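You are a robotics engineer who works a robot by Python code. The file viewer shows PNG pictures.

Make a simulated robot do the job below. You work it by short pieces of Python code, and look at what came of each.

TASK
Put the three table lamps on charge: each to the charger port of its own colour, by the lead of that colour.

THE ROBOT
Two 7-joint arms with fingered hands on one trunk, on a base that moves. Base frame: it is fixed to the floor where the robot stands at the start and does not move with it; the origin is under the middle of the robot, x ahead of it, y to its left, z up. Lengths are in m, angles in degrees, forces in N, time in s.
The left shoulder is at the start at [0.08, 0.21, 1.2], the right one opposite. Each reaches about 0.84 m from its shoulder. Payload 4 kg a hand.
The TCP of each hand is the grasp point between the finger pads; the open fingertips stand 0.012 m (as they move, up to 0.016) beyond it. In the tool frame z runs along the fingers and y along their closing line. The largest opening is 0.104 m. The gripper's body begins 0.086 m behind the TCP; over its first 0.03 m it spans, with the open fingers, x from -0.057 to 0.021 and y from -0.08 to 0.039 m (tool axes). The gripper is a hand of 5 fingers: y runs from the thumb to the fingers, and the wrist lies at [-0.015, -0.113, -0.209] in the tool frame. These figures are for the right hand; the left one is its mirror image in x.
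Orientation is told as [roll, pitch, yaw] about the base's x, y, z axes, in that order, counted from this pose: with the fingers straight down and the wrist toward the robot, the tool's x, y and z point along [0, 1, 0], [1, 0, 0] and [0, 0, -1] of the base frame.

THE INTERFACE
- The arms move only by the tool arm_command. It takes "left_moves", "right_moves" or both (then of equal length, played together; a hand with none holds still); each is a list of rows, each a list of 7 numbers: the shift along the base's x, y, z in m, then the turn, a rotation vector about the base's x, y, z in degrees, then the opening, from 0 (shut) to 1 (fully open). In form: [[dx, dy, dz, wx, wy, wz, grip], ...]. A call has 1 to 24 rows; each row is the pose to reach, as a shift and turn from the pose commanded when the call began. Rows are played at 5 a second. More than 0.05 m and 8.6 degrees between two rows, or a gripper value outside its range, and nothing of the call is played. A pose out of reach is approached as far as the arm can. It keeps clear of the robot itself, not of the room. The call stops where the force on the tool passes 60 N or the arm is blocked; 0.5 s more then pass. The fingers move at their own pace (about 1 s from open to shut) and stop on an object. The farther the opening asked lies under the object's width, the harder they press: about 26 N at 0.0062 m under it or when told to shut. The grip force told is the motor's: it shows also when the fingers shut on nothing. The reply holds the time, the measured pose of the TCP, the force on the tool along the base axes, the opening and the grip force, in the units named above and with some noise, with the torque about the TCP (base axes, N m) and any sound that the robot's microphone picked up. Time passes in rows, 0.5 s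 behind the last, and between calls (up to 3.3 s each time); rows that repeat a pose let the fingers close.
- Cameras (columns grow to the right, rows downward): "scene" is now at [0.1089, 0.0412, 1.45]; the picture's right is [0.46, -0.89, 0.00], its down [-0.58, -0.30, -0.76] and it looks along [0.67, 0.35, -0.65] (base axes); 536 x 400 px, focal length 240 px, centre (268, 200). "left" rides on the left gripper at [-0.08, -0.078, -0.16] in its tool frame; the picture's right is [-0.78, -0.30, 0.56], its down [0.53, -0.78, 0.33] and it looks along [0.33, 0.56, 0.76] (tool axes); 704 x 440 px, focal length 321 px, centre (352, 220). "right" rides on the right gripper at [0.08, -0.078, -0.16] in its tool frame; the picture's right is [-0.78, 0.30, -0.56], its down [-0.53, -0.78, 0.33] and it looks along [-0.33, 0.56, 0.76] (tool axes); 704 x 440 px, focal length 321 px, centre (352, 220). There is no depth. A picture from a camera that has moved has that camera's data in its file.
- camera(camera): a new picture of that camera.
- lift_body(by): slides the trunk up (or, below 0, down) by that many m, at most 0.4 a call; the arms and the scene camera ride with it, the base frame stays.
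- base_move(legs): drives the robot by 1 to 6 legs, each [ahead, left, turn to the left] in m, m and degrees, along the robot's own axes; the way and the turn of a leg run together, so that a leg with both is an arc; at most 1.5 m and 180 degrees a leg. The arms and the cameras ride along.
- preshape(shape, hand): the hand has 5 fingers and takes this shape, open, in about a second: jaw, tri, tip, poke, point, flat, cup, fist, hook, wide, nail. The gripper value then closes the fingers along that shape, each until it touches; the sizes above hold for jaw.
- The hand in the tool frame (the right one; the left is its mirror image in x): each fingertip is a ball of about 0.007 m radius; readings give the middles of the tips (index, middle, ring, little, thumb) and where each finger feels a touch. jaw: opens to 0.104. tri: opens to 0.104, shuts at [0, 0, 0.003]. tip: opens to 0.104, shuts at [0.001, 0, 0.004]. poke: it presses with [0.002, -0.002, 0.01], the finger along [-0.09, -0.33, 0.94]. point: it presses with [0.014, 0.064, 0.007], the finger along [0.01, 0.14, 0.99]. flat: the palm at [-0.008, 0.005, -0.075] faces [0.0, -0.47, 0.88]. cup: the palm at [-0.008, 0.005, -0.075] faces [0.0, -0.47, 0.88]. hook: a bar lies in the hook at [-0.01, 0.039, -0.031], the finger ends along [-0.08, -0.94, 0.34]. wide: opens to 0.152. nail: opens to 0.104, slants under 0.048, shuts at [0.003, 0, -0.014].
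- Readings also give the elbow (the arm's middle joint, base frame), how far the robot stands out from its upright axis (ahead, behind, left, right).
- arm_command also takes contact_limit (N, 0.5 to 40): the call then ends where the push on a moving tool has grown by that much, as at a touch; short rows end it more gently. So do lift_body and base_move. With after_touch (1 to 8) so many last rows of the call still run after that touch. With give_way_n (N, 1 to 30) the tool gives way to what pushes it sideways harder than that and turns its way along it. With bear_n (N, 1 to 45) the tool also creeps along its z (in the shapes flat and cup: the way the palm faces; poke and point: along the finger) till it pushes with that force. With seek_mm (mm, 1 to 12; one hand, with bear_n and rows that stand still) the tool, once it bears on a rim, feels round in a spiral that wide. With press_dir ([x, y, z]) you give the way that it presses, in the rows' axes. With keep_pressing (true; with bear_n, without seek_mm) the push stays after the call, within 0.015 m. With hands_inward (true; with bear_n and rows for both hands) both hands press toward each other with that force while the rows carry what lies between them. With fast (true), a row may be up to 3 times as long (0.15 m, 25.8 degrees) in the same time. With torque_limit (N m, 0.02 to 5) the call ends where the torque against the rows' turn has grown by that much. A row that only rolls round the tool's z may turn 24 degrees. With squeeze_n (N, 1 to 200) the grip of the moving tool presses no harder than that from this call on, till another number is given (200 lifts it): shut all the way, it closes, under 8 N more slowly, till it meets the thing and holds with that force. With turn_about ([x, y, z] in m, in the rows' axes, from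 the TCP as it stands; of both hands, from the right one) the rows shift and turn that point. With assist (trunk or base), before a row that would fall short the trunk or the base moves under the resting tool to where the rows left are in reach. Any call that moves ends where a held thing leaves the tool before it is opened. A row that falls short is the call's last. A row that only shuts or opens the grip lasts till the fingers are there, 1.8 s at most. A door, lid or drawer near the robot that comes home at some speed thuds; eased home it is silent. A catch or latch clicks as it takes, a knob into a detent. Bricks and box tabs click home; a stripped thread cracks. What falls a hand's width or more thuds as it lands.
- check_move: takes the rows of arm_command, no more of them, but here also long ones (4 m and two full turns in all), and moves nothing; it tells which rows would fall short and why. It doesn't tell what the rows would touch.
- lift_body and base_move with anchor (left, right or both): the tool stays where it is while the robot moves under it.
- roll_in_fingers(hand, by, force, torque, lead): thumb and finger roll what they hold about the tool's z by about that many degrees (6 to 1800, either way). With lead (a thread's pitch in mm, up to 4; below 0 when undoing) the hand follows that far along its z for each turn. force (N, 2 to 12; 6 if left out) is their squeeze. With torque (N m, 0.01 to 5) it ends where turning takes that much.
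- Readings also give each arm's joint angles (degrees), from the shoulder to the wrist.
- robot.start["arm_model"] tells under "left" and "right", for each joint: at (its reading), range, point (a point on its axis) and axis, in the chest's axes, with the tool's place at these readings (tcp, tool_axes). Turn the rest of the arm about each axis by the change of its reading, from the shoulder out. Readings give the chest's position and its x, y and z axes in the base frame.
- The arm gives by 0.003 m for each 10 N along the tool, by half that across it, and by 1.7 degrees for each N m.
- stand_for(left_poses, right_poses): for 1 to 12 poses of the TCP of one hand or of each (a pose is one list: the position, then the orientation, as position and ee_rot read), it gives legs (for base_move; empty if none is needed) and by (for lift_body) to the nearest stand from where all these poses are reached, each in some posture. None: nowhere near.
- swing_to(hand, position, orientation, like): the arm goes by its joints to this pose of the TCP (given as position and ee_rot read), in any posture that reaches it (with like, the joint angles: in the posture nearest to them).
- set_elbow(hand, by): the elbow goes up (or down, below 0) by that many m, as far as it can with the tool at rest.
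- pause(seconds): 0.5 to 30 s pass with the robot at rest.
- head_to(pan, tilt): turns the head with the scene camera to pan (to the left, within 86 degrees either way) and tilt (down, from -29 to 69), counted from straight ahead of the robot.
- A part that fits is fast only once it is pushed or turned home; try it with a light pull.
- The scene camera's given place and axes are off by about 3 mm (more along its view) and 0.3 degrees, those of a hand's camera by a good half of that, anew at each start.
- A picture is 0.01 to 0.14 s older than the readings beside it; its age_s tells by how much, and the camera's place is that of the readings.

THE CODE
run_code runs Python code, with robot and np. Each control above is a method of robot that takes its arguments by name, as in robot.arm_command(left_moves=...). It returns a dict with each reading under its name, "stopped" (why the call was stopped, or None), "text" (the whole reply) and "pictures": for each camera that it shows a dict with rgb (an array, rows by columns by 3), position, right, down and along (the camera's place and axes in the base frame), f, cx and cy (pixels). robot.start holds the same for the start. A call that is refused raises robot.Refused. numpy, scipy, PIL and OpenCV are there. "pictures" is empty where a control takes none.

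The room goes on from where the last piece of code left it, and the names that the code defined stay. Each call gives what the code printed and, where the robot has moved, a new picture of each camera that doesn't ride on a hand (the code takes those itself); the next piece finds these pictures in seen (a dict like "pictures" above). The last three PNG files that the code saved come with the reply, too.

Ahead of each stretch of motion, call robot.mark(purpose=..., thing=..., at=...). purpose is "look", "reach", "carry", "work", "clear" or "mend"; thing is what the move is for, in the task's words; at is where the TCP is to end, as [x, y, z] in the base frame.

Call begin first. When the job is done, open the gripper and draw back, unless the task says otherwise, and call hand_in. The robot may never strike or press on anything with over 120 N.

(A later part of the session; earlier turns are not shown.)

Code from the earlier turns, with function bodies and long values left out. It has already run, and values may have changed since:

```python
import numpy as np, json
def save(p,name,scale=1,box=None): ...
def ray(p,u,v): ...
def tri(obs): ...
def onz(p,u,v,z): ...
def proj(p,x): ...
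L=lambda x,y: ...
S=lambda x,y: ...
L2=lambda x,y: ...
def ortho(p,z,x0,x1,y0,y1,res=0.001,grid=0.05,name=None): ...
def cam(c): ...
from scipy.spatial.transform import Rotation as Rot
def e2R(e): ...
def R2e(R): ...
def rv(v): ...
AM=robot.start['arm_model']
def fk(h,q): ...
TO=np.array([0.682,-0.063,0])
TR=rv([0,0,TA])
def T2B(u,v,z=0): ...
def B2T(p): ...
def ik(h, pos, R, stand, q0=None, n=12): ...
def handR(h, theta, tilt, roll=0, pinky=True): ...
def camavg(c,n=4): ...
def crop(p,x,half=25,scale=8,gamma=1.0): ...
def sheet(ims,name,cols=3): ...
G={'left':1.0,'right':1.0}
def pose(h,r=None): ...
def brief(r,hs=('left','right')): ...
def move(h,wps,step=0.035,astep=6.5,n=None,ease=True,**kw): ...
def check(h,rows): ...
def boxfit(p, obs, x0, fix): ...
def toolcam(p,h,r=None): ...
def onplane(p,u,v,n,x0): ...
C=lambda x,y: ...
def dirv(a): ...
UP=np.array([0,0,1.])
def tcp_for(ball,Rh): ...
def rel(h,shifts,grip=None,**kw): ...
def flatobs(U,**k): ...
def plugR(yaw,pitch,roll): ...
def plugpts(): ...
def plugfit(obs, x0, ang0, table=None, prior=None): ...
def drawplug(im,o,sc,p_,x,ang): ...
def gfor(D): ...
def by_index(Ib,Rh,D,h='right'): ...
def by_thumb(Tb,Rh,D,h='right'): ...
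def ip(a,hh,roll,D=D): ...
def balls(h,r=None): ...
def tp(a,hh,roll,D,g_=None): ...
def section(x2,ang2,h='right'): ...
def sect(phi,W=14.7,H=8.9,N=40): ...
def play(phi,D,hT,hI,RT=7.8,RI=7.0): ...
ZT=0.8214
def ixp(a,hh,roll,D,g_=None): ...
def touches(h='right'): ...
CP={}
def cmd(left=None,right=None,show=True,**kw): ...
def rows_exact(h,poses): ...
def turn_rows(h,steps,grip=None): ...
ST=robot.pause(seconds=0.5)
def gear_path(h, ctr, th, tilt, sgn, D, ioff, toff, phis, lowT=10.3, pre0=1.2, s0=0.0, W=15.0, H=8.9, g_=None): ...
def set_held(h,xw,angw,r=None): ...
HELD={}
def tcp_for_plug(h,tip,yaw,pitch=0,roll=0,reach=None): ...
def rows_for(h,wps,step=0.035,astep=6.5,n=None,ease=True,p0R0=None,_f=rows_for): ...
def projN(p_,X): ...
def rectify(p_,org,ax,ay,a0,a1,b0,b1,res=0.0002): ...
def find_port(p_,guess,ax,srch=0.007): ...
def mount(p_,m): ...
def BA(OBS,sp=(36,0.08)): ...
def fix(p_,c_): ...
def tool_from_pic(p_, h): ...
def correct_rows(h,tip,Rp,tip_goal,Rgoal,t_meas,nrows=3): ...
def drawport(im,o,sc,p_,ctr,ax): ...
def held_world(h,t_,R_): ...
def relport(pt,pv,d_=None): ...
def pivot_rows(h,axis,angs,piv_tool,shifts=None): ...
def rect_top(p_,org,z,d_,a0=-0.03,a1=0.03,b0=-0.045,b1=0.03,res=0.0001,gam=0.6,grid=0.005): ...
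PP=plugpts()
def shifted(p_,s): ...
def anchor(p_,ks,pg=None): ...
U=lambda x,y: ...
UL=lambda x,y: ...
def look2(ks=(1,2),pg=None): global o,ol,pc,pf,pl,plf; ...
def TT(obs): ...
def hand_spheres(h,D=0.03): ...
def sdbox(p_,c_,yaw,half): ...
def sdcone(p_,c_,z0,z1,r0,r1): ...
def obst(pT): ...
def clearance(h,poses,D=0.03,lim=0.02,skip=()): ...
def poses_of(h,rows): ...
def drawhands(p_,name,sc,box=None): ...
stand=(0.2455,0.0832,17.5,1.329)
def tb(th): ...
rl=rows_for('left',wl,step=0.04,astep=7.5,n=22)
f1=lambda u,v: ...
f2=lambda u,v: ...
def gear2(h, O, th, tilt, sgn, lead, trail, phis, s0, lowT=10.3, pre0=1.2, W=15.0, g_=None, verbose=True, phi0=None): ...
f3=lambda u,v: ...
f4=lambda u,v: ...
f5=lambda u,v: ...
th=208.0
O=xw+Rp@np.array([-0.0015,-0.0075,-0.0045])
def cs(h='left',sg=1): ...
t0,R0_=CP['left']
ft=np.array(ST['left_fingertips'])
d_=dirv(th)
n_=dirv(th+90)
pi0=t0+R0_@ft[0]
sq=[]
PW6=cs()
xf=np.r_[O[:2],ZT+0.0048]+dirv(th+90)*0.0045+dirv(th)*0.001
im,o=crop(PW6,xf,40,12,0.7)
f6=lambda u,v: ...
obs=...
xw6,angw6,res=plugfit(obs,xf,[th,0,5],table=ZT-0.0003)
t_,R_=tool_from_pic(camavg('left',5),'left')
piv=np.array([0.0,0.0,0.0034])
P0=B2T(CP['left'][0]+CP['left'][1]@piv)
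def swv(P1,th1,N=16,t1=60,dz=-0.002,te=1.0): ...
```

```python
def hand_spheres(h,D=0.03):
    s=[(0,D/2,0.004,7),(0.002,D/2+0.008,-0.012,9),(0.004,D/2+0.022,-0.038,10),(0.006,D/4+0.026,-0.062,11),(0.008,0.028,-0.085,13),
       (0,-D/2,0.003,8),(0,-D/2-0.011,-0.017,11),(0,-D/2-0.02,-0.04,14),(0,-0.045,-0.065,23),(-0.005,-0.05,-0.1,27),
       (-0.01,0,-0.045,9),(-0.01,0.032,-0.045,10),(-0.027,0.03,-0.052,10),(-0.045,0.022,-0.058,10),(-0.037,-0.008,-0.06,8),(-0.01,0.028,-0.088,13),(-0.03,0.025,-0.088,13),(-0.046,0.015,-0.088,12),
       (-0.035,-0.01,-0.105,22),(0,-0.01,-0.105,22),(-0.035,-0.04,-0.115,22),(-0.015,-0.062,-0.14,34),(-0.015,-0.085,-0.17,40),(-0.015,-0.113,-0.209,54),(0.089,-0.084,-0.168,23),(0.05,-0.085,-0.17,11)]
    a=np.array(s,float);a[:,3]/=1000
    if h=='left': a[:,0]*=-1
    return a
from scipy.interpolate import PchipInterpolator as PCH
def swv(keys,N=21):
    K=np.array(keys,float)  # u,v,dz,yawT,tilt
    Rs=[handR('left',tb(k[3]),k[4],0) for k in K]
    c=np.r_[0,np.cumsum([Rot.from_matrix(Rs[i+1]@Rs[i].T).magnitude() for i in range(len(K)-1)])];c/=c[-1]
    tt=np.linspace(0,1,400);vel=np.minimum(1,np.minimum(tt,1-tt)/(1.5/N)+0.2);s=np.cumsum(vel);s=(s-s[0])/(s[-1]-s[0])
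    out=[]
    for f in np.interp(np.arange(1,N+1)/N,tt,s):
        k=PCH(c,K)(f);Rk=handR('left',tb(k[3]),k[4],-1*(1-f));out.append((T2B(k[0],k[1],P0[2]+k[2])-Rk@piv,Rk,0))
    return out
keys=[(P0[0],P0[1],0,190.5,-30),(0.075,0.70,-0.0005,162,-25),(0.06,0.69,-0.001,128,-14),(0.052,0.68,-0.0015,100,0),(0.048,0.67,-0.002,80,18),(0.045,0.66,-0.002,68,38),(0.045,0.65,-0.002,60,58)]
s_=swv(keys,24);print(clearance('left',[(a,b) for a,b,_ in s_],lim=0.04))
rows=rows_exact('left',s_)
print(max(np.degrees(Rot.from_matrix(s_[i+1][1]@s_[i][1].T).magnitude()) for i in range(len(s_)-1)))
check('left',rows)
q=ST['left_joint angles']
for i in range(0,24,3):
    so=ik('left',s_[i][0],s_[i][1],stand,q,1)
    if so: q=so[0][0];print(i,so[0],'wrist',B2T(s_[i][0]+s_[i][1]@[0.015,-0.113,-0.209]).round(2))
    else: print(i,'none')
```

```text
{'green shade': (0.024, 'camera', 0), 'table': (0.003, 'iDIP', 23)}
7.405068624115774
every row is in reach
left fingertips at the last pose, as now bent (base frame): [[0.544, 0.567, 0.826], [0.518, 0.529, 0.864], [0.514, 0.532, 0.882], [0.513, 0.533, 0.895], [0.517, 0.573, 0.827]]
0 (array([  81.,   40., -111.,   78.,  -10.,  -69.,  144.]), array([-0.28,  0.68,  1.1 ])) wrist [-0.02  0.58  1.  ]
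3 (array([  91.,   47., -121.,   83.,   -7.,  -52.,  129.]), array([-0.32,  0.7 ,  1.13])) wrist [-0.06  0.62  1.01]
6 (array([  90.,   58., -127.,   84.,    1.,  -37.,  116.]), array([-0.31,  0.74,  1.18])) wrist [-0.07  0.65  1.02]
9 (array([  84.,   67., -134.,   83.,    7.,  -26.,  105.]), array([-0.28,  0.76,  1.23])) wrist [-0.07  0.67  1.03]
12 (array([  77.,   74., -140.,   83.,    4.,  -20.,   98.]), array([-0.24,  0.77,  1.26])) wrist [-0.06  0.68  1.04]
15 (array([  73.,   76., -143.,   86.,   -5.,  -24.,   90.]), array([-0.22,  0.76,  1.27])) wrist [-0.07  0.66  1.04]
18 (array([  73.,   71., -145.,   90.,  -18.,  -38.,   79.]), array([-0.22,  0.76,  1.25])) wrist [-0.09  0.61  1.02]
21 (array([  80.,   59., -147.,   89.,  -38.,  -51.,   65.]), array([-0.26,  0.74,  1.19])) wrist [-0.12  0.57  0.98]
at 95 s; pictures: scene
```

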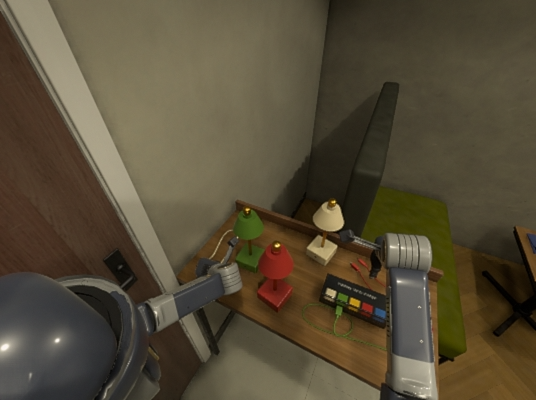

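```python
def jac(h,q):
    p0,R0q,pts=fk(h,q);J=np.zeros((6,7))
    for i in range(7):
        q2=np.array(q,float);q2[i]+=0.01;p1,R1,_=fk(h,q2)
        J[:,i]=np.r_[(p1-p0),Rot.from_matrix(R1@R0q.T).as_rotvec()*0.2]/0.01
    return p0,R0q,J,pts
def track(h,q,poses,stand,sub=2):
    Rc=rv([0,0,stand[2]]);c=np.array([stand[0],stand[1],stand[3]]);q=np.array(q,float);rg=np.array(AM[h]['range']);out=[]
    for p_,R_ in poses:
        pc_=Rc.T@(p_-c);Rcc=Rc.T@R_
        for _ in range(8):
            p0,R0q,J,pts=jac(h,q);e=np.r_[pc_-p0,Rot.from_matrix(Rcc@R0q.T).as_rotvec()*0.2]
            if np.linalg.norm(e)<3e-4: break
            dq=J.T@np.linalg.solve(J@J.T+1e-10*np.eye(6),e);dq*=min(1,5/np.abs(dq).max());q=np.clip(q+dq,rg[:,0],rg[:,1])
        out.append((q.round(0),B2T(Rc@pts[3]+c).round(3),round(float(np.linalg.norm(e)),4)))
    return out
def swivel(h,q,stand,goal,steps=400):
    # self motion till goal(elbow in table frame) is least
    Rc=rv([0,0,stand[2]]);c=np.array([stand[0],stand[1],stand[3]]);q=np.array(q,float);rg=np.array(AM[h]['range'])
    pT,RT,_=fk(h,q);el=lambda q:TR.T@(Rc@fk(h,q)[2][3]+c-TO)
    for _ in range(steps):
        p0,R0q,J,pts=jac(h,q);nv=np.linalg.svd(J)[2][-1];e=np.r_[pT-p0,Rot.from_matrix(RT@R0q.T).as_rotvec()*0.2]
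        cs_=[q+sg*2*nv+np.linalg.pinv(J)@e for sg in(1,-1)];b=min(cs_,key=lambda x:goal(el(x)))
        if goal(el(b))>=goal(el(q)) or (b<rg[:,0]).any() or (b>rg[:,1]).any(): break
        q=b
    return q,el(q)
p00=(np.array([0.7534486,0.34224079,1.02]),e2R([0,0,17.5]))
print(track('left',[26.5,48.6,-65.8,90.6,19.6,-82.2,44.9],[(p00[0]+np.array(w[:3]),rv(w[3:6])@p00[1]) for w in rl],stand)[-1])
nxt=[(T2B(0.03,0.58,0.87),handR('left',tb(45),58)),(T2B(0.01,0.47,0.875),handR('left',tb(30),58)),(T2B(0.04,0.36,0.87),handR('left',tb(10),58)),(T2B(0.12,0.318,0.85),handR('left',tb(2),58))]
for zt_ in (1.07,1.05,1.035):
    q1,e1=swivel('left',ST['left_joint angles'],stand,lambda e:abs(e[2]-zt_));print('start',q1.round(0),e1.round(3))
    tr=track('left',q1,[(a,b) for a,b,_ in s_]+nxt,stand)
    for x_ in tr[3::4]: print('   ',x_)
```

```text
(array([  91.,   31., -117.,   84.,  -39.,  -75.,  139.]), array([-0.317,  0.64 ,  1.076]), 0.0)
start [  82.   30. -100.   78.  -19.  -70.  137.] [-0.294  0.633  1.071]
    (array([  96.,   41., -116.,   83.,   -9.,  -51.,  120.]), array([-0.332,  0.68 ,  1.109]), 0.0)
    (array([  91.,   58., -126.,   84.,    5.,  -33.,  104.]), array([-0.318,  0.739,  1.18 ]), 0.0)
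    (array([  81.,   70., -136.,   83.,   10.,  -21.,   93.]), array([-0.266,  0.766,  1.243]), 0.0)
    (array([  76.,   74., -141.,   86.,   -1.,  -24.,   83.]), array([-0.236,  0.766,  1.261]), 0.0)
    (array([  75.,   67., -146.,   90.,  -24.,  -43.,   74.]), array([-0.233,  0.756,  1.229]), 0.0002)
    (array([  83.,   52., -147.,   85.,  -51.,  -56.,   62.]), array([-0.275,  0.727,  1.161]), 0.0175)
    (array([  52.,   43., -127.,   80.,  -66.,  -18.,   47.]), array([-0.178,  0.658,  1.118]), 0.0)
start [ 84.  21. -91.  78. -27. -67. 128.] [-0.304  0.588  1.049]
    (array([ 103.,   31., -110.,   83.,  -12.,  -49.,  107.]), array([-0.348,  0.633,  1.077]), 0.0)
    (array([  97.,   51., -120.,   84.,    9.,  -34.,   89.]), array([-0.342,  0.713,  1.147]), 0.0)
    (array([  86.,   66., -130.,   83.,   18.,  -23.,   76.]), array([-0.293,  0.758,  1.218]), 0.0)
    (array([  81.,   69., -135.,   86.,    7.,  -25.,   66.]), array([-0.266,  0.763,  1.236]), 0.0)
    (array([  85.,   61., -139.,   90.,  -23.,  -39.,   58.]), array([-0.284,  0.748,  1.196]), 0.0)
    (array([  87.,   50., -147.,   85.,  -54.,  -53.,   59.]), array([-0.294,  0.721,  1.151]), 0.0036)
    (array([  55.,   40., -125.,   80.,  -66.,  -16.,   42.]), array([-0.192,  0.655,  1.109]), 0.0)
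start [ 81.  12. -76.  78. -35. -62. 119.] [-0.305  0.538  1.035]
    (array([106.,  -3., -72.,  83., -17., -39.,  58.]), array([-0.306,  0.451,  1.03 ]), 0.0001)
    (array([104.,   3., -67.,  84.,  13., -45.,  12.]), array([-0.314,  0.482,  1.03 ]), 0.0002)
    (array([103.,  11., -73.,  83.,  25., -51., -15.]), array([-0.326,  0.526,  1.034]), 0.0)
    (array([107.,   5., -75.,  86.,  22., -53., -47.]), array([-0.319,  0.492,  1.03 ]), 0.0086)
    (array([  98.,  -18.,  -49.,   90.,   23.,  -41., -100.]), array([-0.294,  0.374,  1.048]), 0.0)
    (array([  72.,  -22.,  -26.,   85.,   72.,  -23., -162.]), array([-0.342,  0.361,  1.057]), 0.0002)
    (array([  64.,  -14.,  -60.,   80.,   58.,  -39., -155.]), array([-0.346,  0.413,  1.041]), 0.0)
at 95 s; pictures: none, as the robot has not moved
```

```python
def standT(u,v,hd,z=1.329):
    p_=T2B(u,v,0);return (p_[0],p_[1],17.5+hd,z)
print(B2T([0.2455,0.0832,0]))
for dv,hd in ((-0.06,0),(-0.08,0)):
    st2=standT(-0.372,0.27+dv,hd);q=ST['left_joint angles']
    for f in (0.33,0.66,1): q=track('left',q,[CP['left']],standT(-0.372,0.27+dv*f,hd*f))[-1][0]
    print(dv,track('left',q,[CP['left']],st2)[-1])
    tr=track('left',q,[(a,b) for a,b,_ in s_]+nxt,st2)
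    for x_ in tr[3::4]: print('   ',x_)
    print('   worst',max(swivel('left',tr[i][0],st2,lambda e:-e[1])[1][1] for i in (6,10,14,18)))
```

```text
[-0.3723  0.2707  0.    ]
-0.06 (array([  81.,   43., -107.,   72.,   -6.,  -64.,  143.]), array([-0.281,  0.628,  1.115]), 0.0)
    (array([  90.,   53., -120.,   77.,   -1.,  -43.,  128.]), array([-0.313,  0.665,  1.158]), 0.0)
    (array([  86.,   67., -132.,   76.,    8.,  -22.,  115.]), array([-0.292,  0.701,  1.227]), 0.0)
    (array([  79.,   76., -141.,   74.,    4.,  -10.,  105.]), array([-0.25 ,  0.71 ,  1.272]), 0.0)
    (array([  76.,   77., -144.,   78.,   -9.,  -13.,   94.]), array([-0.236,  0.709,  1.28 ]), 0.0)
    (array([  78.,   71., -147.,   85.,  -30.,  -33.,   82.]), array([-0.246,  0.704,  1.25 ]), 0.0001)
    (array([  88.,   57., -147.,   81.,  -57.,  -48.,   69.]), array([-0.294,  0.679,  1.18 ]), 0.0083)
    (array([  63.,   47., -131.,   81.,  -92.,  -14.,   71.]), array([-0.203,  0.629,  1.136]), 0.0)
   worst 0.7099101639414287
-0.08 (array([  81.,   44., -106.,   70.,   -5.,  -61.,  141.]), array([-0.282,  0.612,  1.118]), 0.0)
    (array([  91.,   54., -119.,   74.,    1.,  -40.,  126.]), array([-0.315,  0.646,  1.161]), 0.0)
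    (array([  86.,   68., -132.,   73.,   10.,  -18.,  112.]), array([-0.291,  0.682,  1.23 ]), 0.0)
    (array([  79.,   76., -141.,   71.,    6.,   -6.,  103.]), array([-0.251,  0.69 ,  1.273]), 0.0)
    (array([  78.,   77., -142.,   75.,   -8.,   -9.,   91.]), array([-0.244,  0.69 ,  1.278]), 0.0)
    (array([  83.,   70., -143.,   82.,  -31.,  -28.,   77.]), array([-0.271,  0.685,  1.242]), 0.0003)
    (array([  88.,   58., -147.,   79.,  -60.,  -45.,   72.]), array([-0.297,  0.662,  1.186]), 0.0044)
    (array([  62.,   52., -134.,   81.,  -97.,  -17.,   81.]), array([-0.193,  0.62 ,  1.155]), 0.0)
   worst 0.6900813892742951
at 95 s; pictures: none, as the robot has not moved
```

```python
robot.mark(purpose='carry',thing="white lead's flat plug",at=[float(x) for x in T2B(0.11,0.318,0.85)])
def after(r):
    global ST,stand
    ST=r;brief(r)
    for h in('left','right'): CP[h]=pose(h)
    c=r['chest position'];stand=(c[0],c[1],r['robot x, y, heading'][2],c[2]);print('stand',B2T([c[0],c[1],0]),stand)
old=dict(CP)
r=robot.base_move(legs=[[0,-0.06,0]],anchor='both');after(r)
for h in('left','right'): print(h,(CP[h][0]-old[h][0]).round(4))
```

```text
t 96.7 stopped: None {}
  left [0.5536, 0.6373, 0.8319] [-29.9, -1.1, 118.0] F [-0.7, 0.6, 2.6] T [0.02, 0.02, -0.02] w 0.0146 gf 5.0
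     q [81.1, 42.5, -106.3, 72.7, -7.2, -64.2, 142.2] elbowT [-0.284  0.626  1.112] tips [-0.0013, 0.014, 0.0035] [-0.0003, -0.0127, 0.0032]
  right [0.7916, 0.2183, 1.0201] [-0.3, -0.1, 17.5] F [-0.9, 0.2, -0.6] T [0.0, -0.01, 0.01] w 0.0277 gf 0.0
     q [-38.6, 38.4, 12.0, 78.0, -23.7, -81.6, 23.2] elbowT [-0.165  0.111  1.086] tips [-0.0004, 0.0224, 0.0043] [0.0, -0.0224, 0.003]
   >> left_touch: [[-0.0003, 0.0106, 0.004], -, -, -, [0.0012, -0.0092, 0.0052]]
stand [-0.3732  0.21    0.    ] (0.2629, 0.025, 17.7, 1.3286)
left [ 0.0012 -0.0011  0.0004]
right [-0.0009  0.      0.0001]
at 97 s; pictures: scene
```

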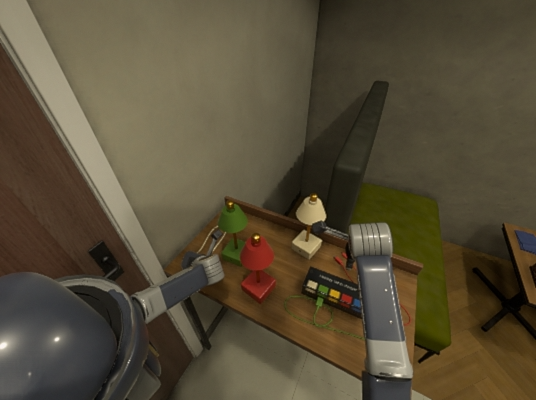

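```python
P0=B2T(CP['left'][0]+CP['left'][1]@piv);print(P0)
def mk(rear):
    ks=[(P0[0],P0[1],0,190.5,-30),(0.070,0.695,0.005,166,-29),(0.05,0.668,0.005,138,-26)]
    for thT,tl,dz in [(116,-18,0.0012),(100,0,0.0005),(85,20,0),(74,40,-0.0008),(66,57,-0.0013)]:
        ks.append((rear[0]+0.012*np.cos(np.radians(thT)),rear[1]+0.012*np.sin(np.radians(thT)),dz,thT,tl))
    return ks
for rear in [(0.05,0.635),(0.045,0.64)]:
    s_=swv(mk(rear),24);print(clearance('left',[(a,b) for a,b,_ in s_],lim=0.04))
rows=rows_exact('left',s_)
print(max(np.degrees(Rot.from_matrix(s_[i+1][1]@s_[i][1].T).magnitude()) for i in range(len(s_)-1)),max(np.linalg.norm(s_[i+1][0]-s_[i][0]) for i in range(23)))
check('left',rows)
```

```text
[0.0898 0.7069 0.829 ]
{'green shade': (0.026, 'camera', 0), 'red base': (0.027, 'iMCP', 23), 'table': (0.004, 'iDIP', 23)}
{'green shade': (0.026, 'camera', 0), 'red base': (0.034, 'iMCP', 23), 'table': (0.004, 'iDIP', 23), 'handle': (0.039, 'wrist', 10)}
7.511809487542302 0.009094236588684317
every row is in reach
left fingertips at the last pose, as now bent (base frame): [[0.547, 0.573, 0.827], [0.525, 0.529, 0.868], [0.522, 0.532, 0.886], [0.522, 0.535, 0.899], [0.52, 0.575, 0.828]]
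at 97 s; pictures: scene
```

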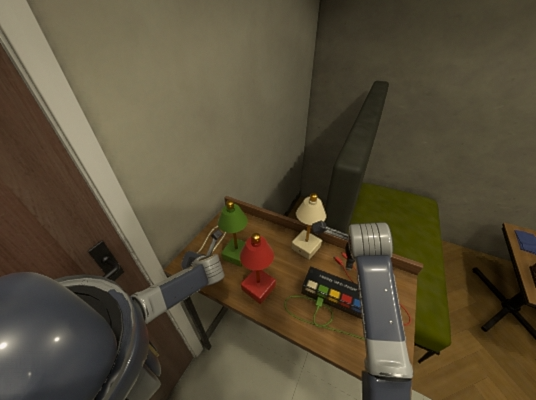

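```python
r=cmd(left=rows,squeeze_n=6,contact_limit=14)
```

```text
t 101.4 stopped: stopped in row 16 (left hand): the force on the tool changed by as much as was asked; the commanded pose now lies on the row's line, as far along as the tool got {}
  left [0.5264, 0.574, 0.8398] [-2.1, -0.4, 28.6] F [0.2, 0.0, 2.4] T [0.04, -0.02, 0.01] w 0.0117 gf 6.2
     q [77.0, 80.0, -144.7, 82.1, -9.2, -13.2, 114.1] elbowT [-0.241  0.713  1.294] tips [-0.0013, 0.0106, 0.0035] [-0.0006, -0.0068, 0.0012]
   >> left_touch: [[-0.0022, 0.0096, 0.0102], -, -, -, [0.0018, -0.0065, 0.0096]]
   >> left joints allow a turn about the tool's z of: [320.0, -180.0]
   >> stopped in row 16 (left hand): the force on the tool changed by as much as was asked; the commanded pose now lies on the row's line, as far along as the tool got
at 101 s; pictures: scene
```

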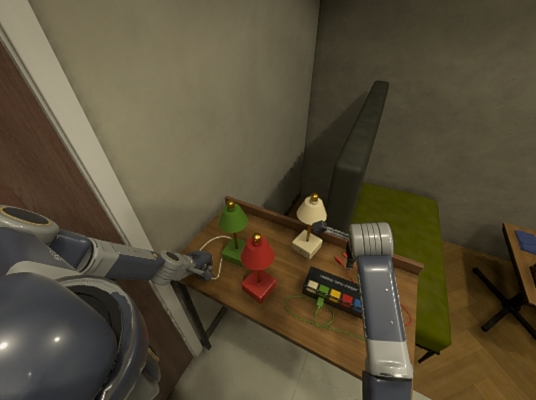

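```python
pl=camavg('left',5);plf=fix(pl,'left');PW7=plf
save(pl,'a.png',1.8)
t_,R_=tool_from_pic(pl,'left');print(B2T(t_),(t_-CP['left'][0])*1e3)
im,o=crop(plf,t_+R_@[0,0,0.003],40,12,0.6);im.save('b.png');print(o)
ps=camavg('scene',4);save(ps,'c.png',5,(150,180,400,350))
```

```text
[0.0435 0.6548 0.8383] [ 0.15973882  0.58329739 -1.45047991]
(320, 238)
at 101 s; pictures: a.png, b.png, c.png
```

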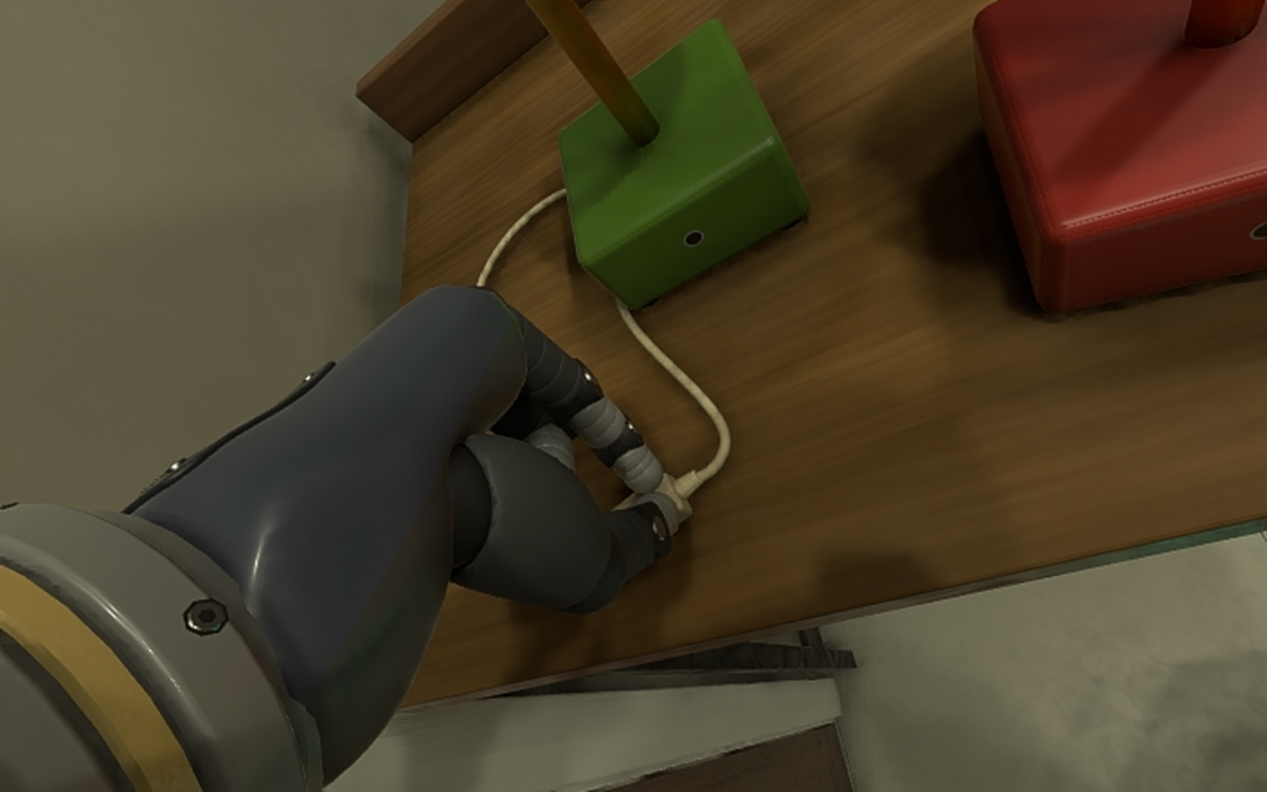

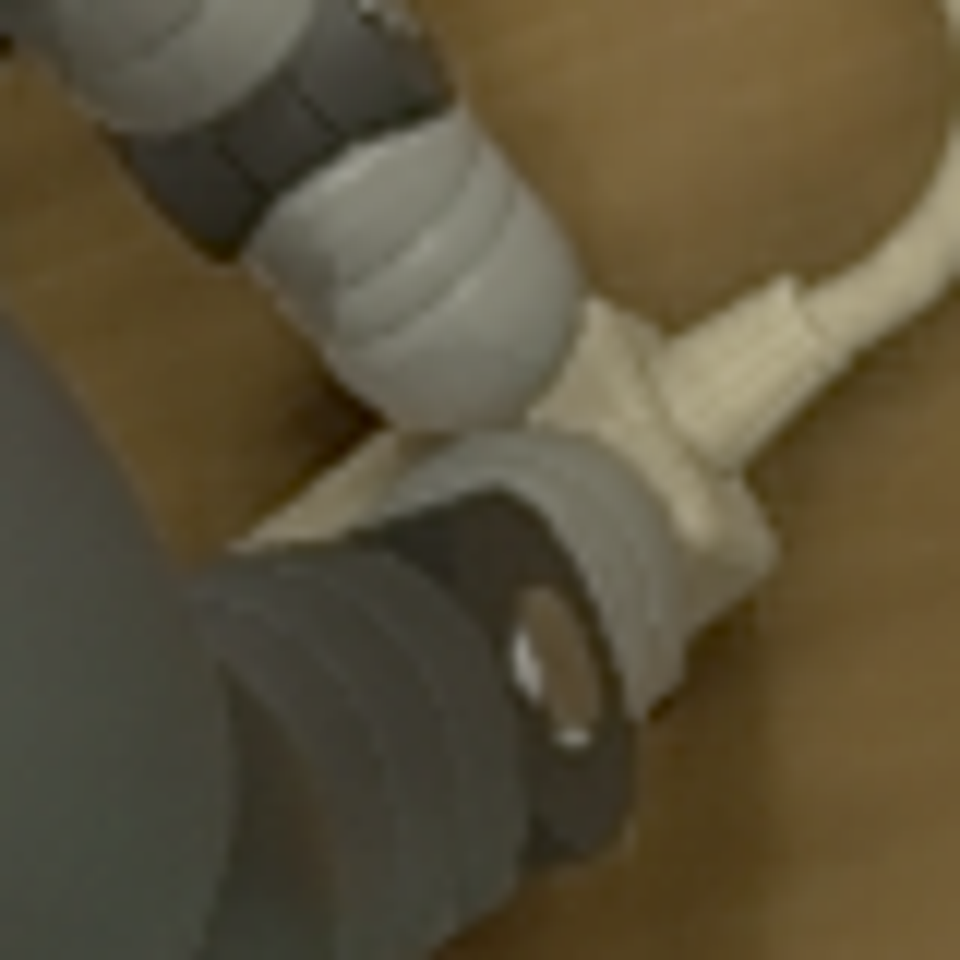

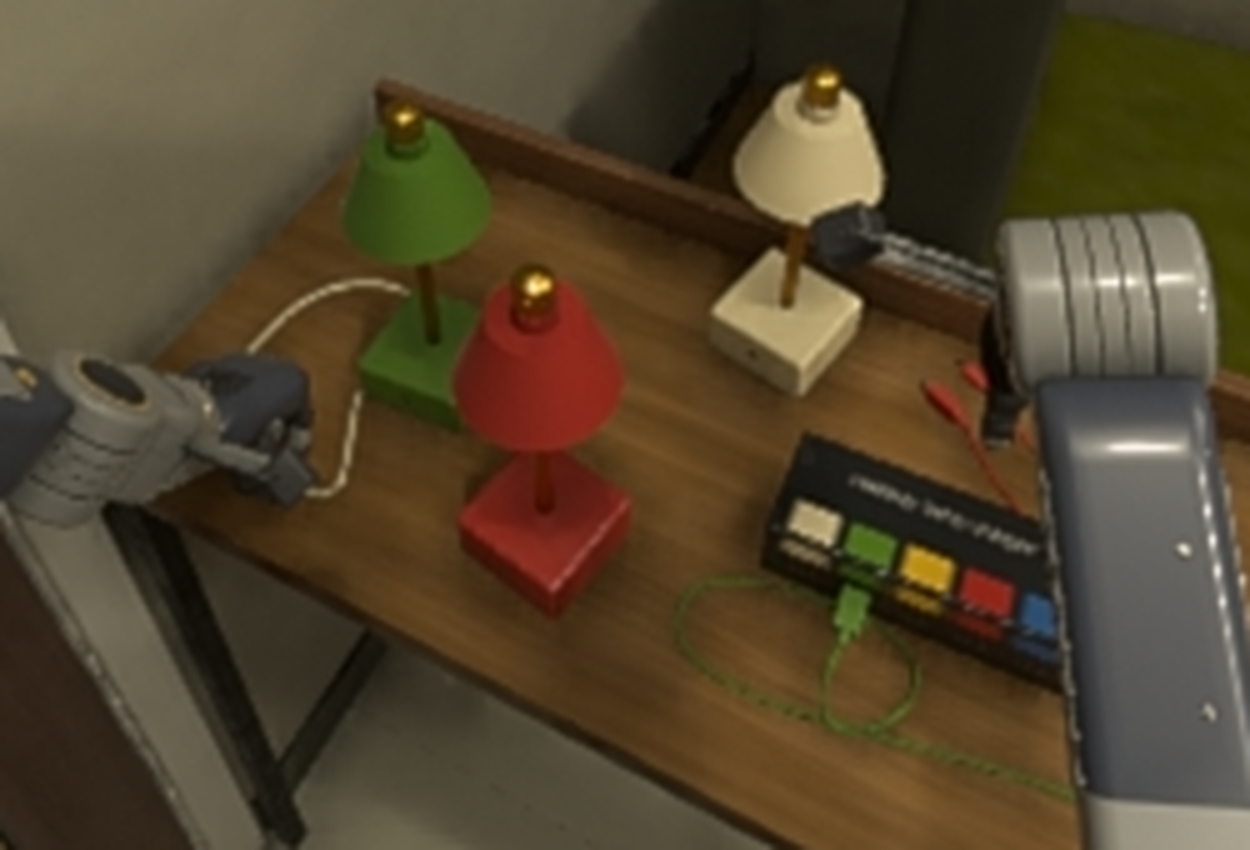

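```python
f7=lambda u,v:(320+u/12,238+v/12)
obs=[(PW7,'rtr',f7(588,292)),(PW7,'rtl',f7(698,555)),(PW7,'rbl',f7(790,565)),(PW7,'boot',f7(825,318))]
th=tb(101)
xw7,angw7,res=plugfit(obs,t_+R_@[0,0,0.012],[th,0,0],table=ZT-0.0003);print(B2T(xw7),angw7.round(1),res)
print('in tool',(R_.T@(xw7-t_))*1e3)
im,o=crop(PW7,t_+R_@[0,0,0.003],40,12,0.6);drawplug(im,np.array(o),12,PW7,xw7,angw7).save('a.png')
O=xw7.copy();O[2]=ZT;th=angw7[0];cs();
```

```text
[0.043  0.6597 0.8269] [121.5  -0.8  -6.3] [-0.6 -0.6  0.9 -0.8 -0.2 -0.  -0.1  1.4  0.  -0.4]
in tool [ 5.30738496  0.34436773 11.23594986]
index -9.9 13.6 -6.8
thumb 7.5 15.7 -5.1
 touch 0 -8.9 6.9 -7.9
 touch 4 7.0 7.2 -3.1
at 101 s; pictures: a.png
```

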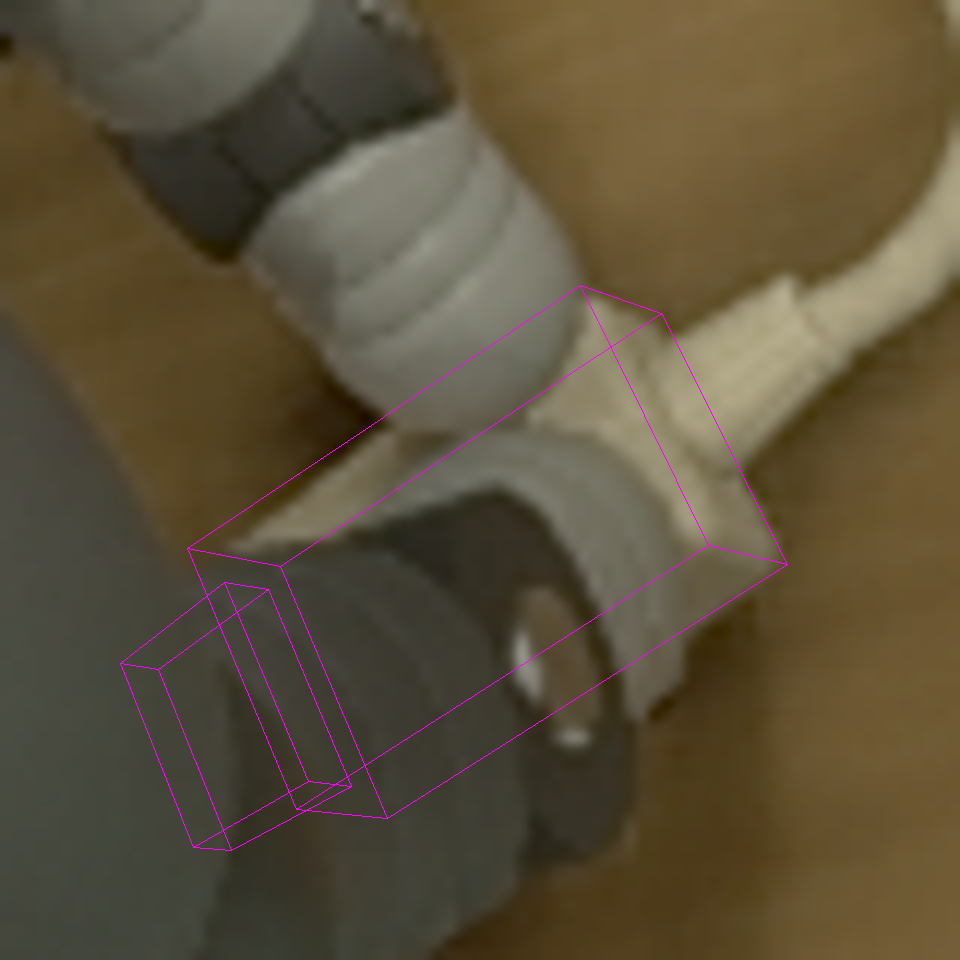

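```python
robot.mark(purpose='mend',thing="white lead's flat plug (deepen the grip)",at=[float(x) for x in CP['left'][0]-UP*0.005])
n_=dirv(th+90);d_=dirv(th)
r=rel('left',[-UP*0.001-n_*0.0005,-UP*0.0012-n_*0.0012,-UP*0.0012-n_*0.0012],grip=[0,gfor(0.0215),gfor(0.0215)],squeeze_n=2)
PW8=cs()
im,o=crop(PW8,xw7,40,12,0.6);drawplug(im,np.array(o),12,PW8,xw7,angw7).save('a.png')
```

```text
t 102.4 stopped: None {}
  left [0.5273, 0.5764, 0.8376] [-2.0, -0.4, 28.6] F [-1.1, -0.9, 6.1] T [-0.03, 0.01, 0.0] w 0.012 gf 2.4
     q [76.5, 80.0, -144.8, 81.6, -8.8, -13.0, 114.1] elbowT [-0.238  0.715  1.294] tips [-0.0012, 0.0091, 0.0032] [-0.0019, -0.008, 0.001]
   >> left_touch: [[-0.0006, 0.0092, 0.0093], -, -, -, [0.0013, -0.0075, 0.0092]]
   >> left joints allow a turn about the tool's z of: [320.0, -180.0]
index -9.2 13.2 -7.4
thumb 7.9 15.3 -7.2
 touch 0 -9.4 7.0 -7.0
 touch 4 7.2 6.9 -4.3
at 102 s; pictures: scene, a.png
```

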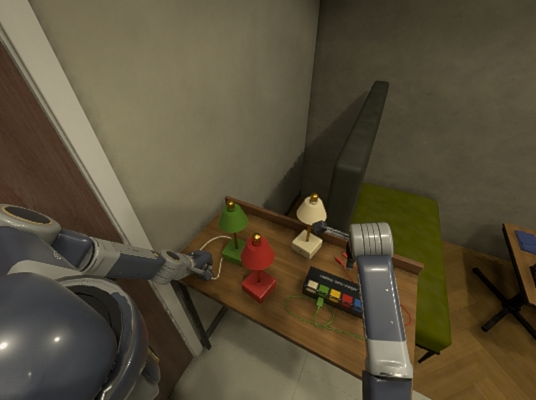

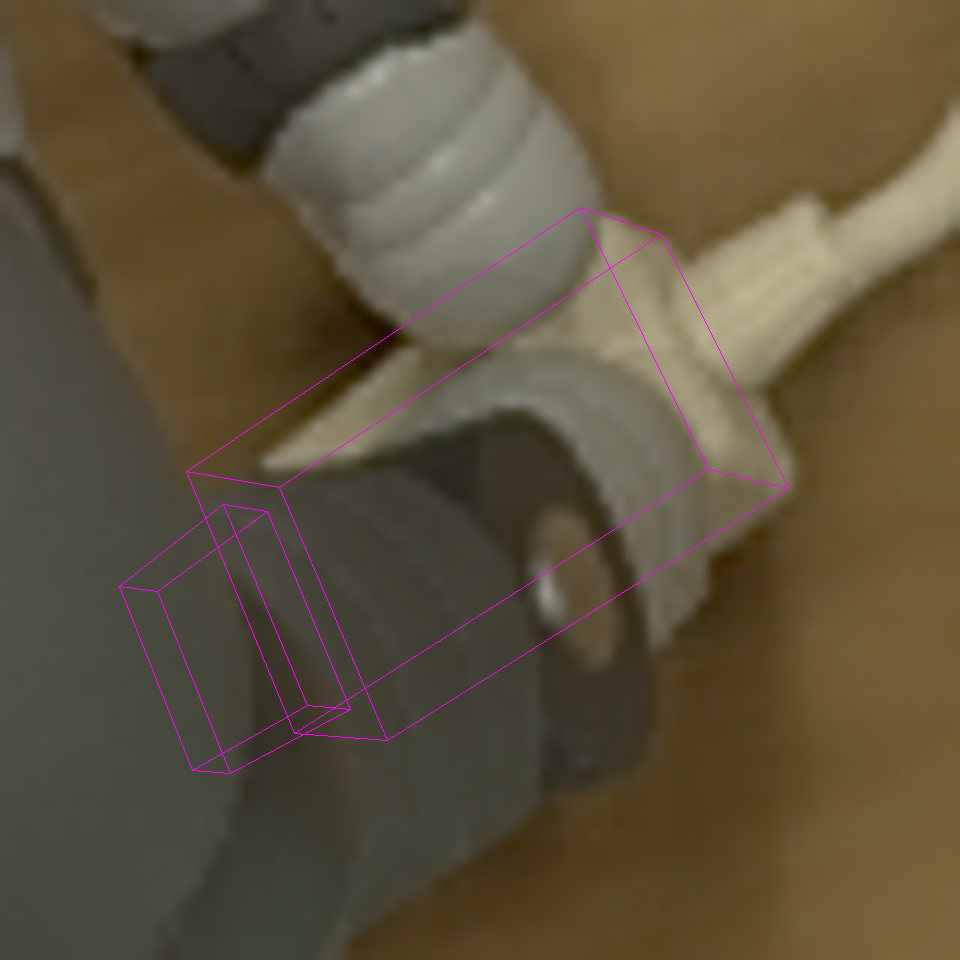

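```python
g1=gfor(0.0283)
r=rel('left',[-UP*0.0018-n_*0.0005,-UP*0.0024-n_*0.001,-UP*0.0024-n_*0.001,-UP*0.0024-n_*0.001],grip=[G['left'],g1,g1,g1])
PW8=cs()
im,o=crop(PW8,xw7,40,12,0.6);drawplug(im,np.array(o),12,PW8,xw7,angw7).save('a.png')
```

```text
t 103.7 stopped: None {}
  left [0.529, 0.5765, 0.8367] [-2.1, -0.3, 28.7] F [-0.8, -1.5, 7.2] T [-0.06, 0.11, 0.04] w 0.0139 gf 0.1
     q [76.4, 79.7, -144.7, 81.1, -8.8, -12.7, 114.1] elbowT [-0.24   0.714  1.291] tips [0.0002, 0.0139, 0.0036] [-0.0015, -0.0159, 0.0031]
   >> left_mean force: [-0.26, -0.8, 10.05]
   >> left_touch: [-, -, -, -, [0.0005, -0.0131, 0.0065]]
   >> right_mean force: [0.07, 0.28, 0.15]
   >> left joints allow a turn about the tool's z of: [320.0, -180.0]
index -14.9 10.7 -5.2
thumb 14.9 11.1 -5.4
 touch 4 12.0 7.6 -3.7
at 104 s; pictures: scene, a.png
```

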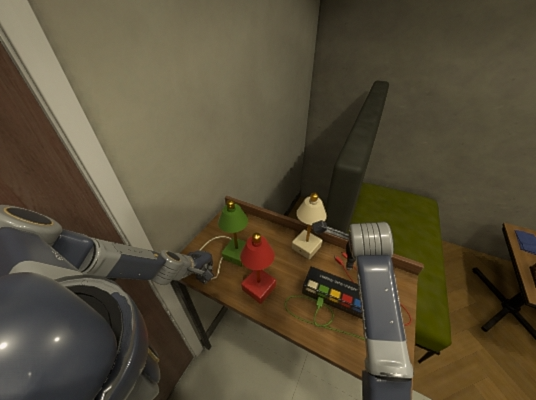

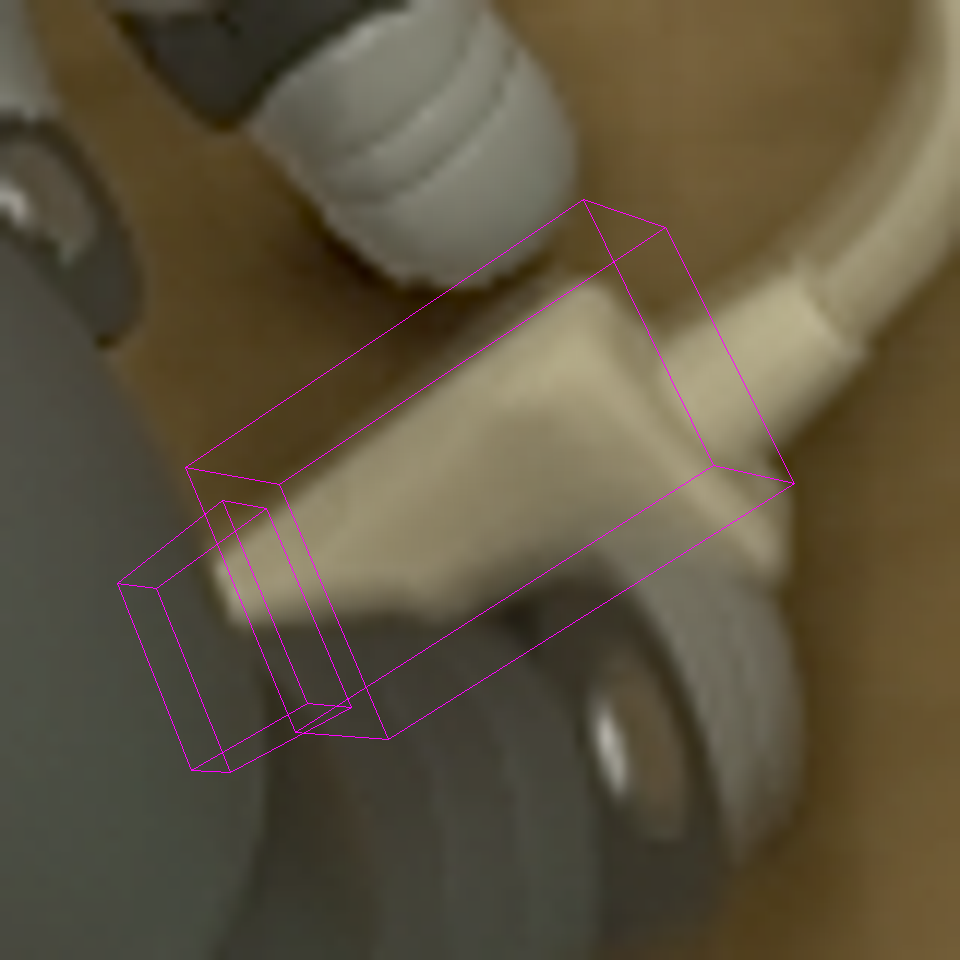

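```python
PW8=cs()
im,o=crop(PW8,xw7,40,12,0.6);print(o);sheet([im.copy(),drawplug(im,np.array(o),12,PW8,xw7,angw7)],'a.png')
r=robot.camera(camera='left');print([ (k,r[k]) for k in r if k.startswith('left') or k=='clock'])
```

```text
index -16.4 8.9 -5.2
thumb 13.5 9.2 -5.5
 touch 4 10.6 5.8 -3.7
(319, 247)
[]
at 105 s; pictures: a.png
```

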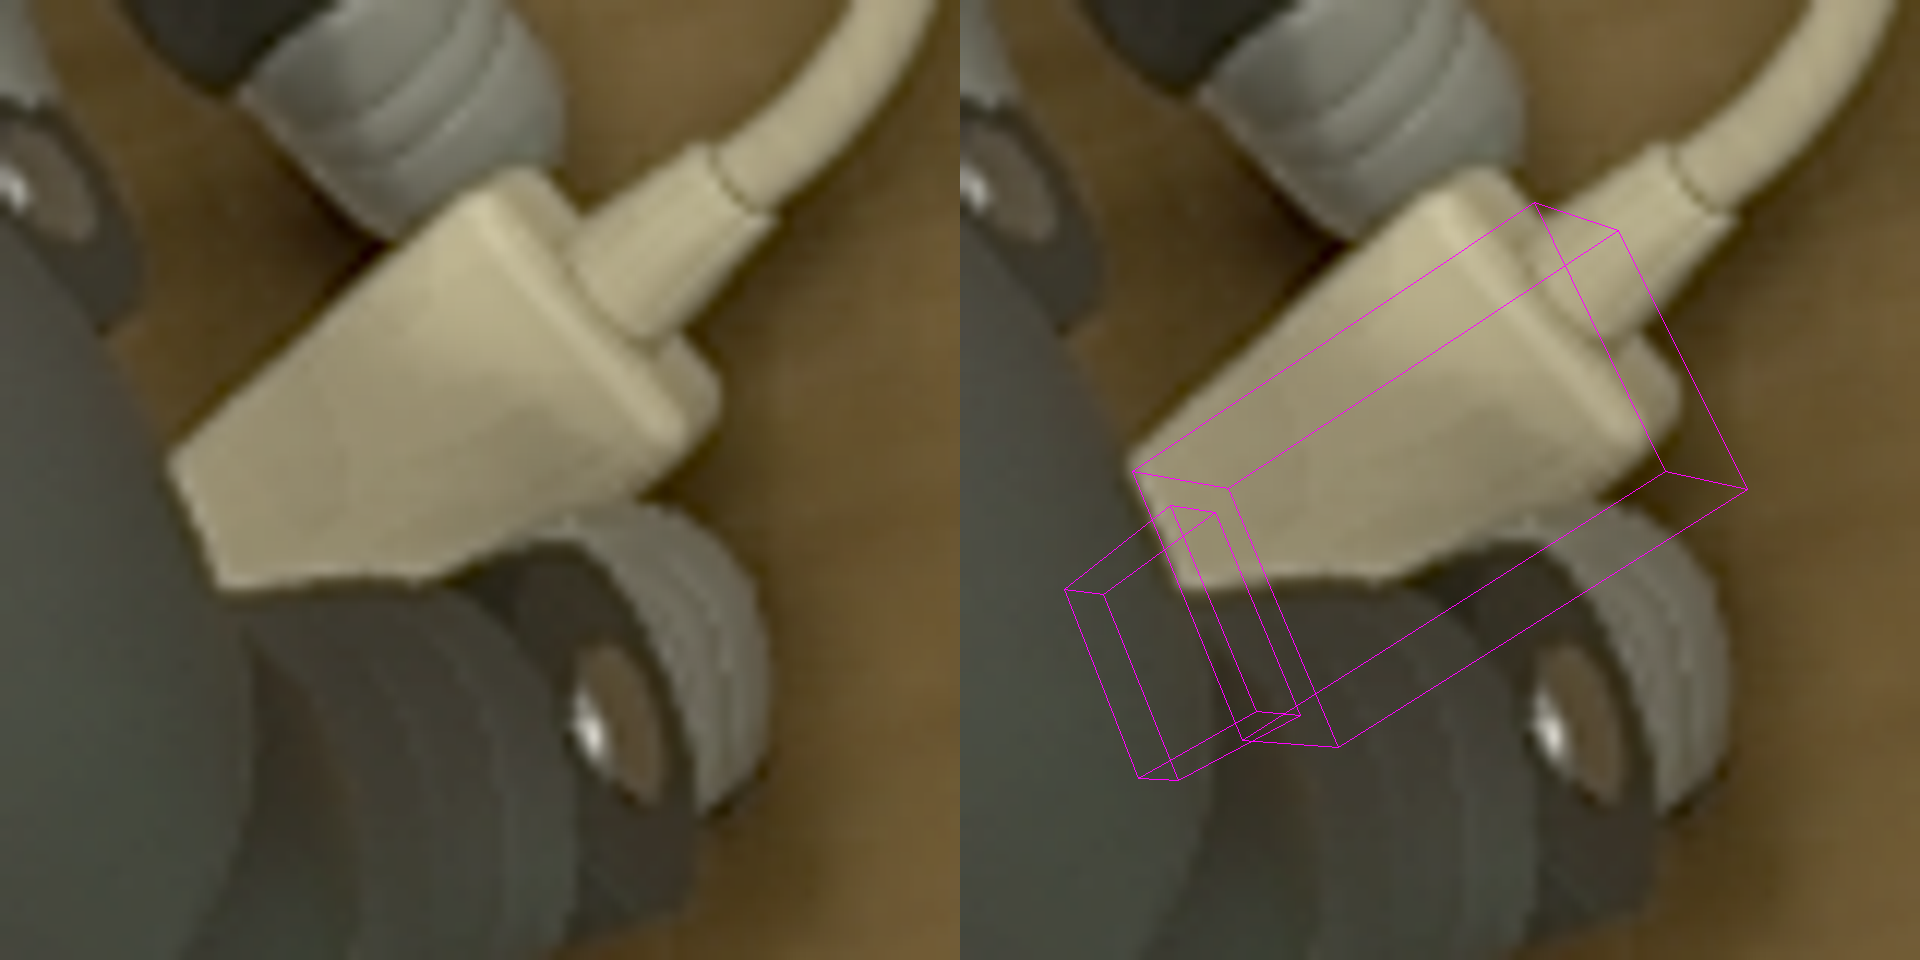

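```python
f8=lambda u,v:(319+u/12,247+v/12)
obs=[(PW8,'rtr',f8(478,183)),(PW8,'rbr',f8(545,158)),(PW8,'rtl',f8(688,468)),(PW8,'rbl',f8(738,398)),(PW8,'ftr',f8(160,465)),(PW8,'boot',f8(745,175))]
xw8,angw8,res=plugfit(obs,xw7,[th,0,-20],table=ZT-0.0005);print(B2T(xw8),angw8.round(1),res)
Rp3=plugR(*angw8)
for k in('br','tr','tl','bl'):
    X=xw8+Rp3@(PP['r'+k]*0.7+0.3*PP['f'+k]);print(k,((X-O)@dirv(th+90)*1e3).round(1),((X[2]-ZT)*1e3).round(1),((X-O)@dirv(th)*1e3).round(1))
im,o=crop(PW8,xw7,40,12,0.6);drawplug(im,np.array(o),12,PW8,xw8,angw8).save('a.png')
```

```text
[0.0449 0.6608 0.8295] [124.1  -3.9 -26.2] [ 1.7 -0.   1.2 -0.3 -0.3 -2.4  0.   0.  -3.7  1.5  0.8  1.2 -0.1 -1.9]
br -11.4 7.6 -4.4
tr -7.2 16.2 -4.0
tl 6.7 9.4 -5.1
bl 2.4 0.8 -5.5
at 105 s; pictures: a.png
```

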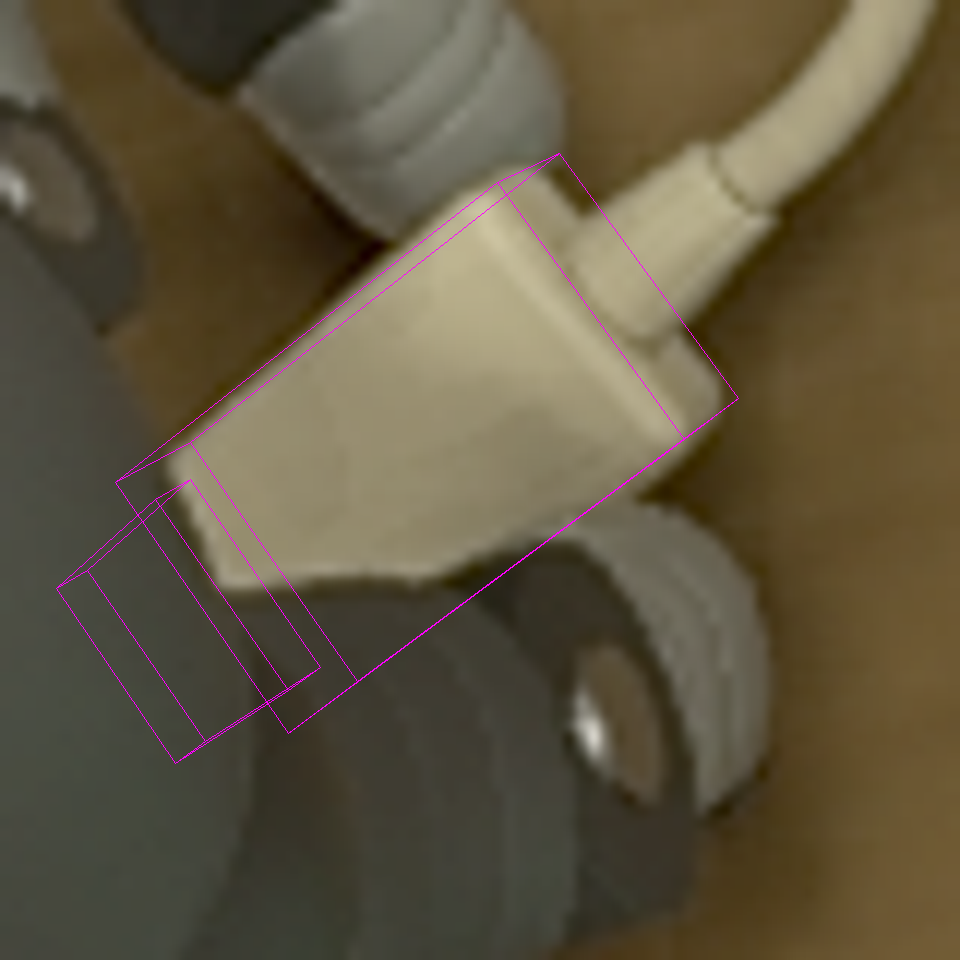

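```python
r=robot.pause(seconds=0.5);ST=r;brief(r,('left',))
PW9=cs()
im,o=crop(PW9,xw7,60,8,0.6);im.save('a.png');print(o)
```

```text
t 105.1 stopped: None {}
  left [0.5265, 0.576, 0.8354] [-2.1, -0.4, 28.7] F [-0.4, 0.1, -0.7] T [0.02, 0.0, 0.02] w 0.0131 gf 0.1
     q [76.6, 79.2, -144.6, 81.0, -9.2, -13.0, 113.9] elbowT [-0.238  0.711  1.29 ] tips [0.0001, 0.0167, 0.0055] [0.0, -0.0157, 0.0033]
   >> left_mean force: [0.05, 0.25, -0.01]
   >> left_touch: [[-0.0013, 0.0116, 0.0042], -, -, -, [0.0015, -0.009, 0.0036]]
   >> right_mean force: [0.26, -0.05, 0.0]
index -19.0 7.0 -5.7
thumb 13.3 8.9 -4.2
 touch 0 -13.9 8.3 -6.8
 touch 4 6.6 8.6 -3.0
(298, 227)
at 105 s; pictures: scene, a.png
```

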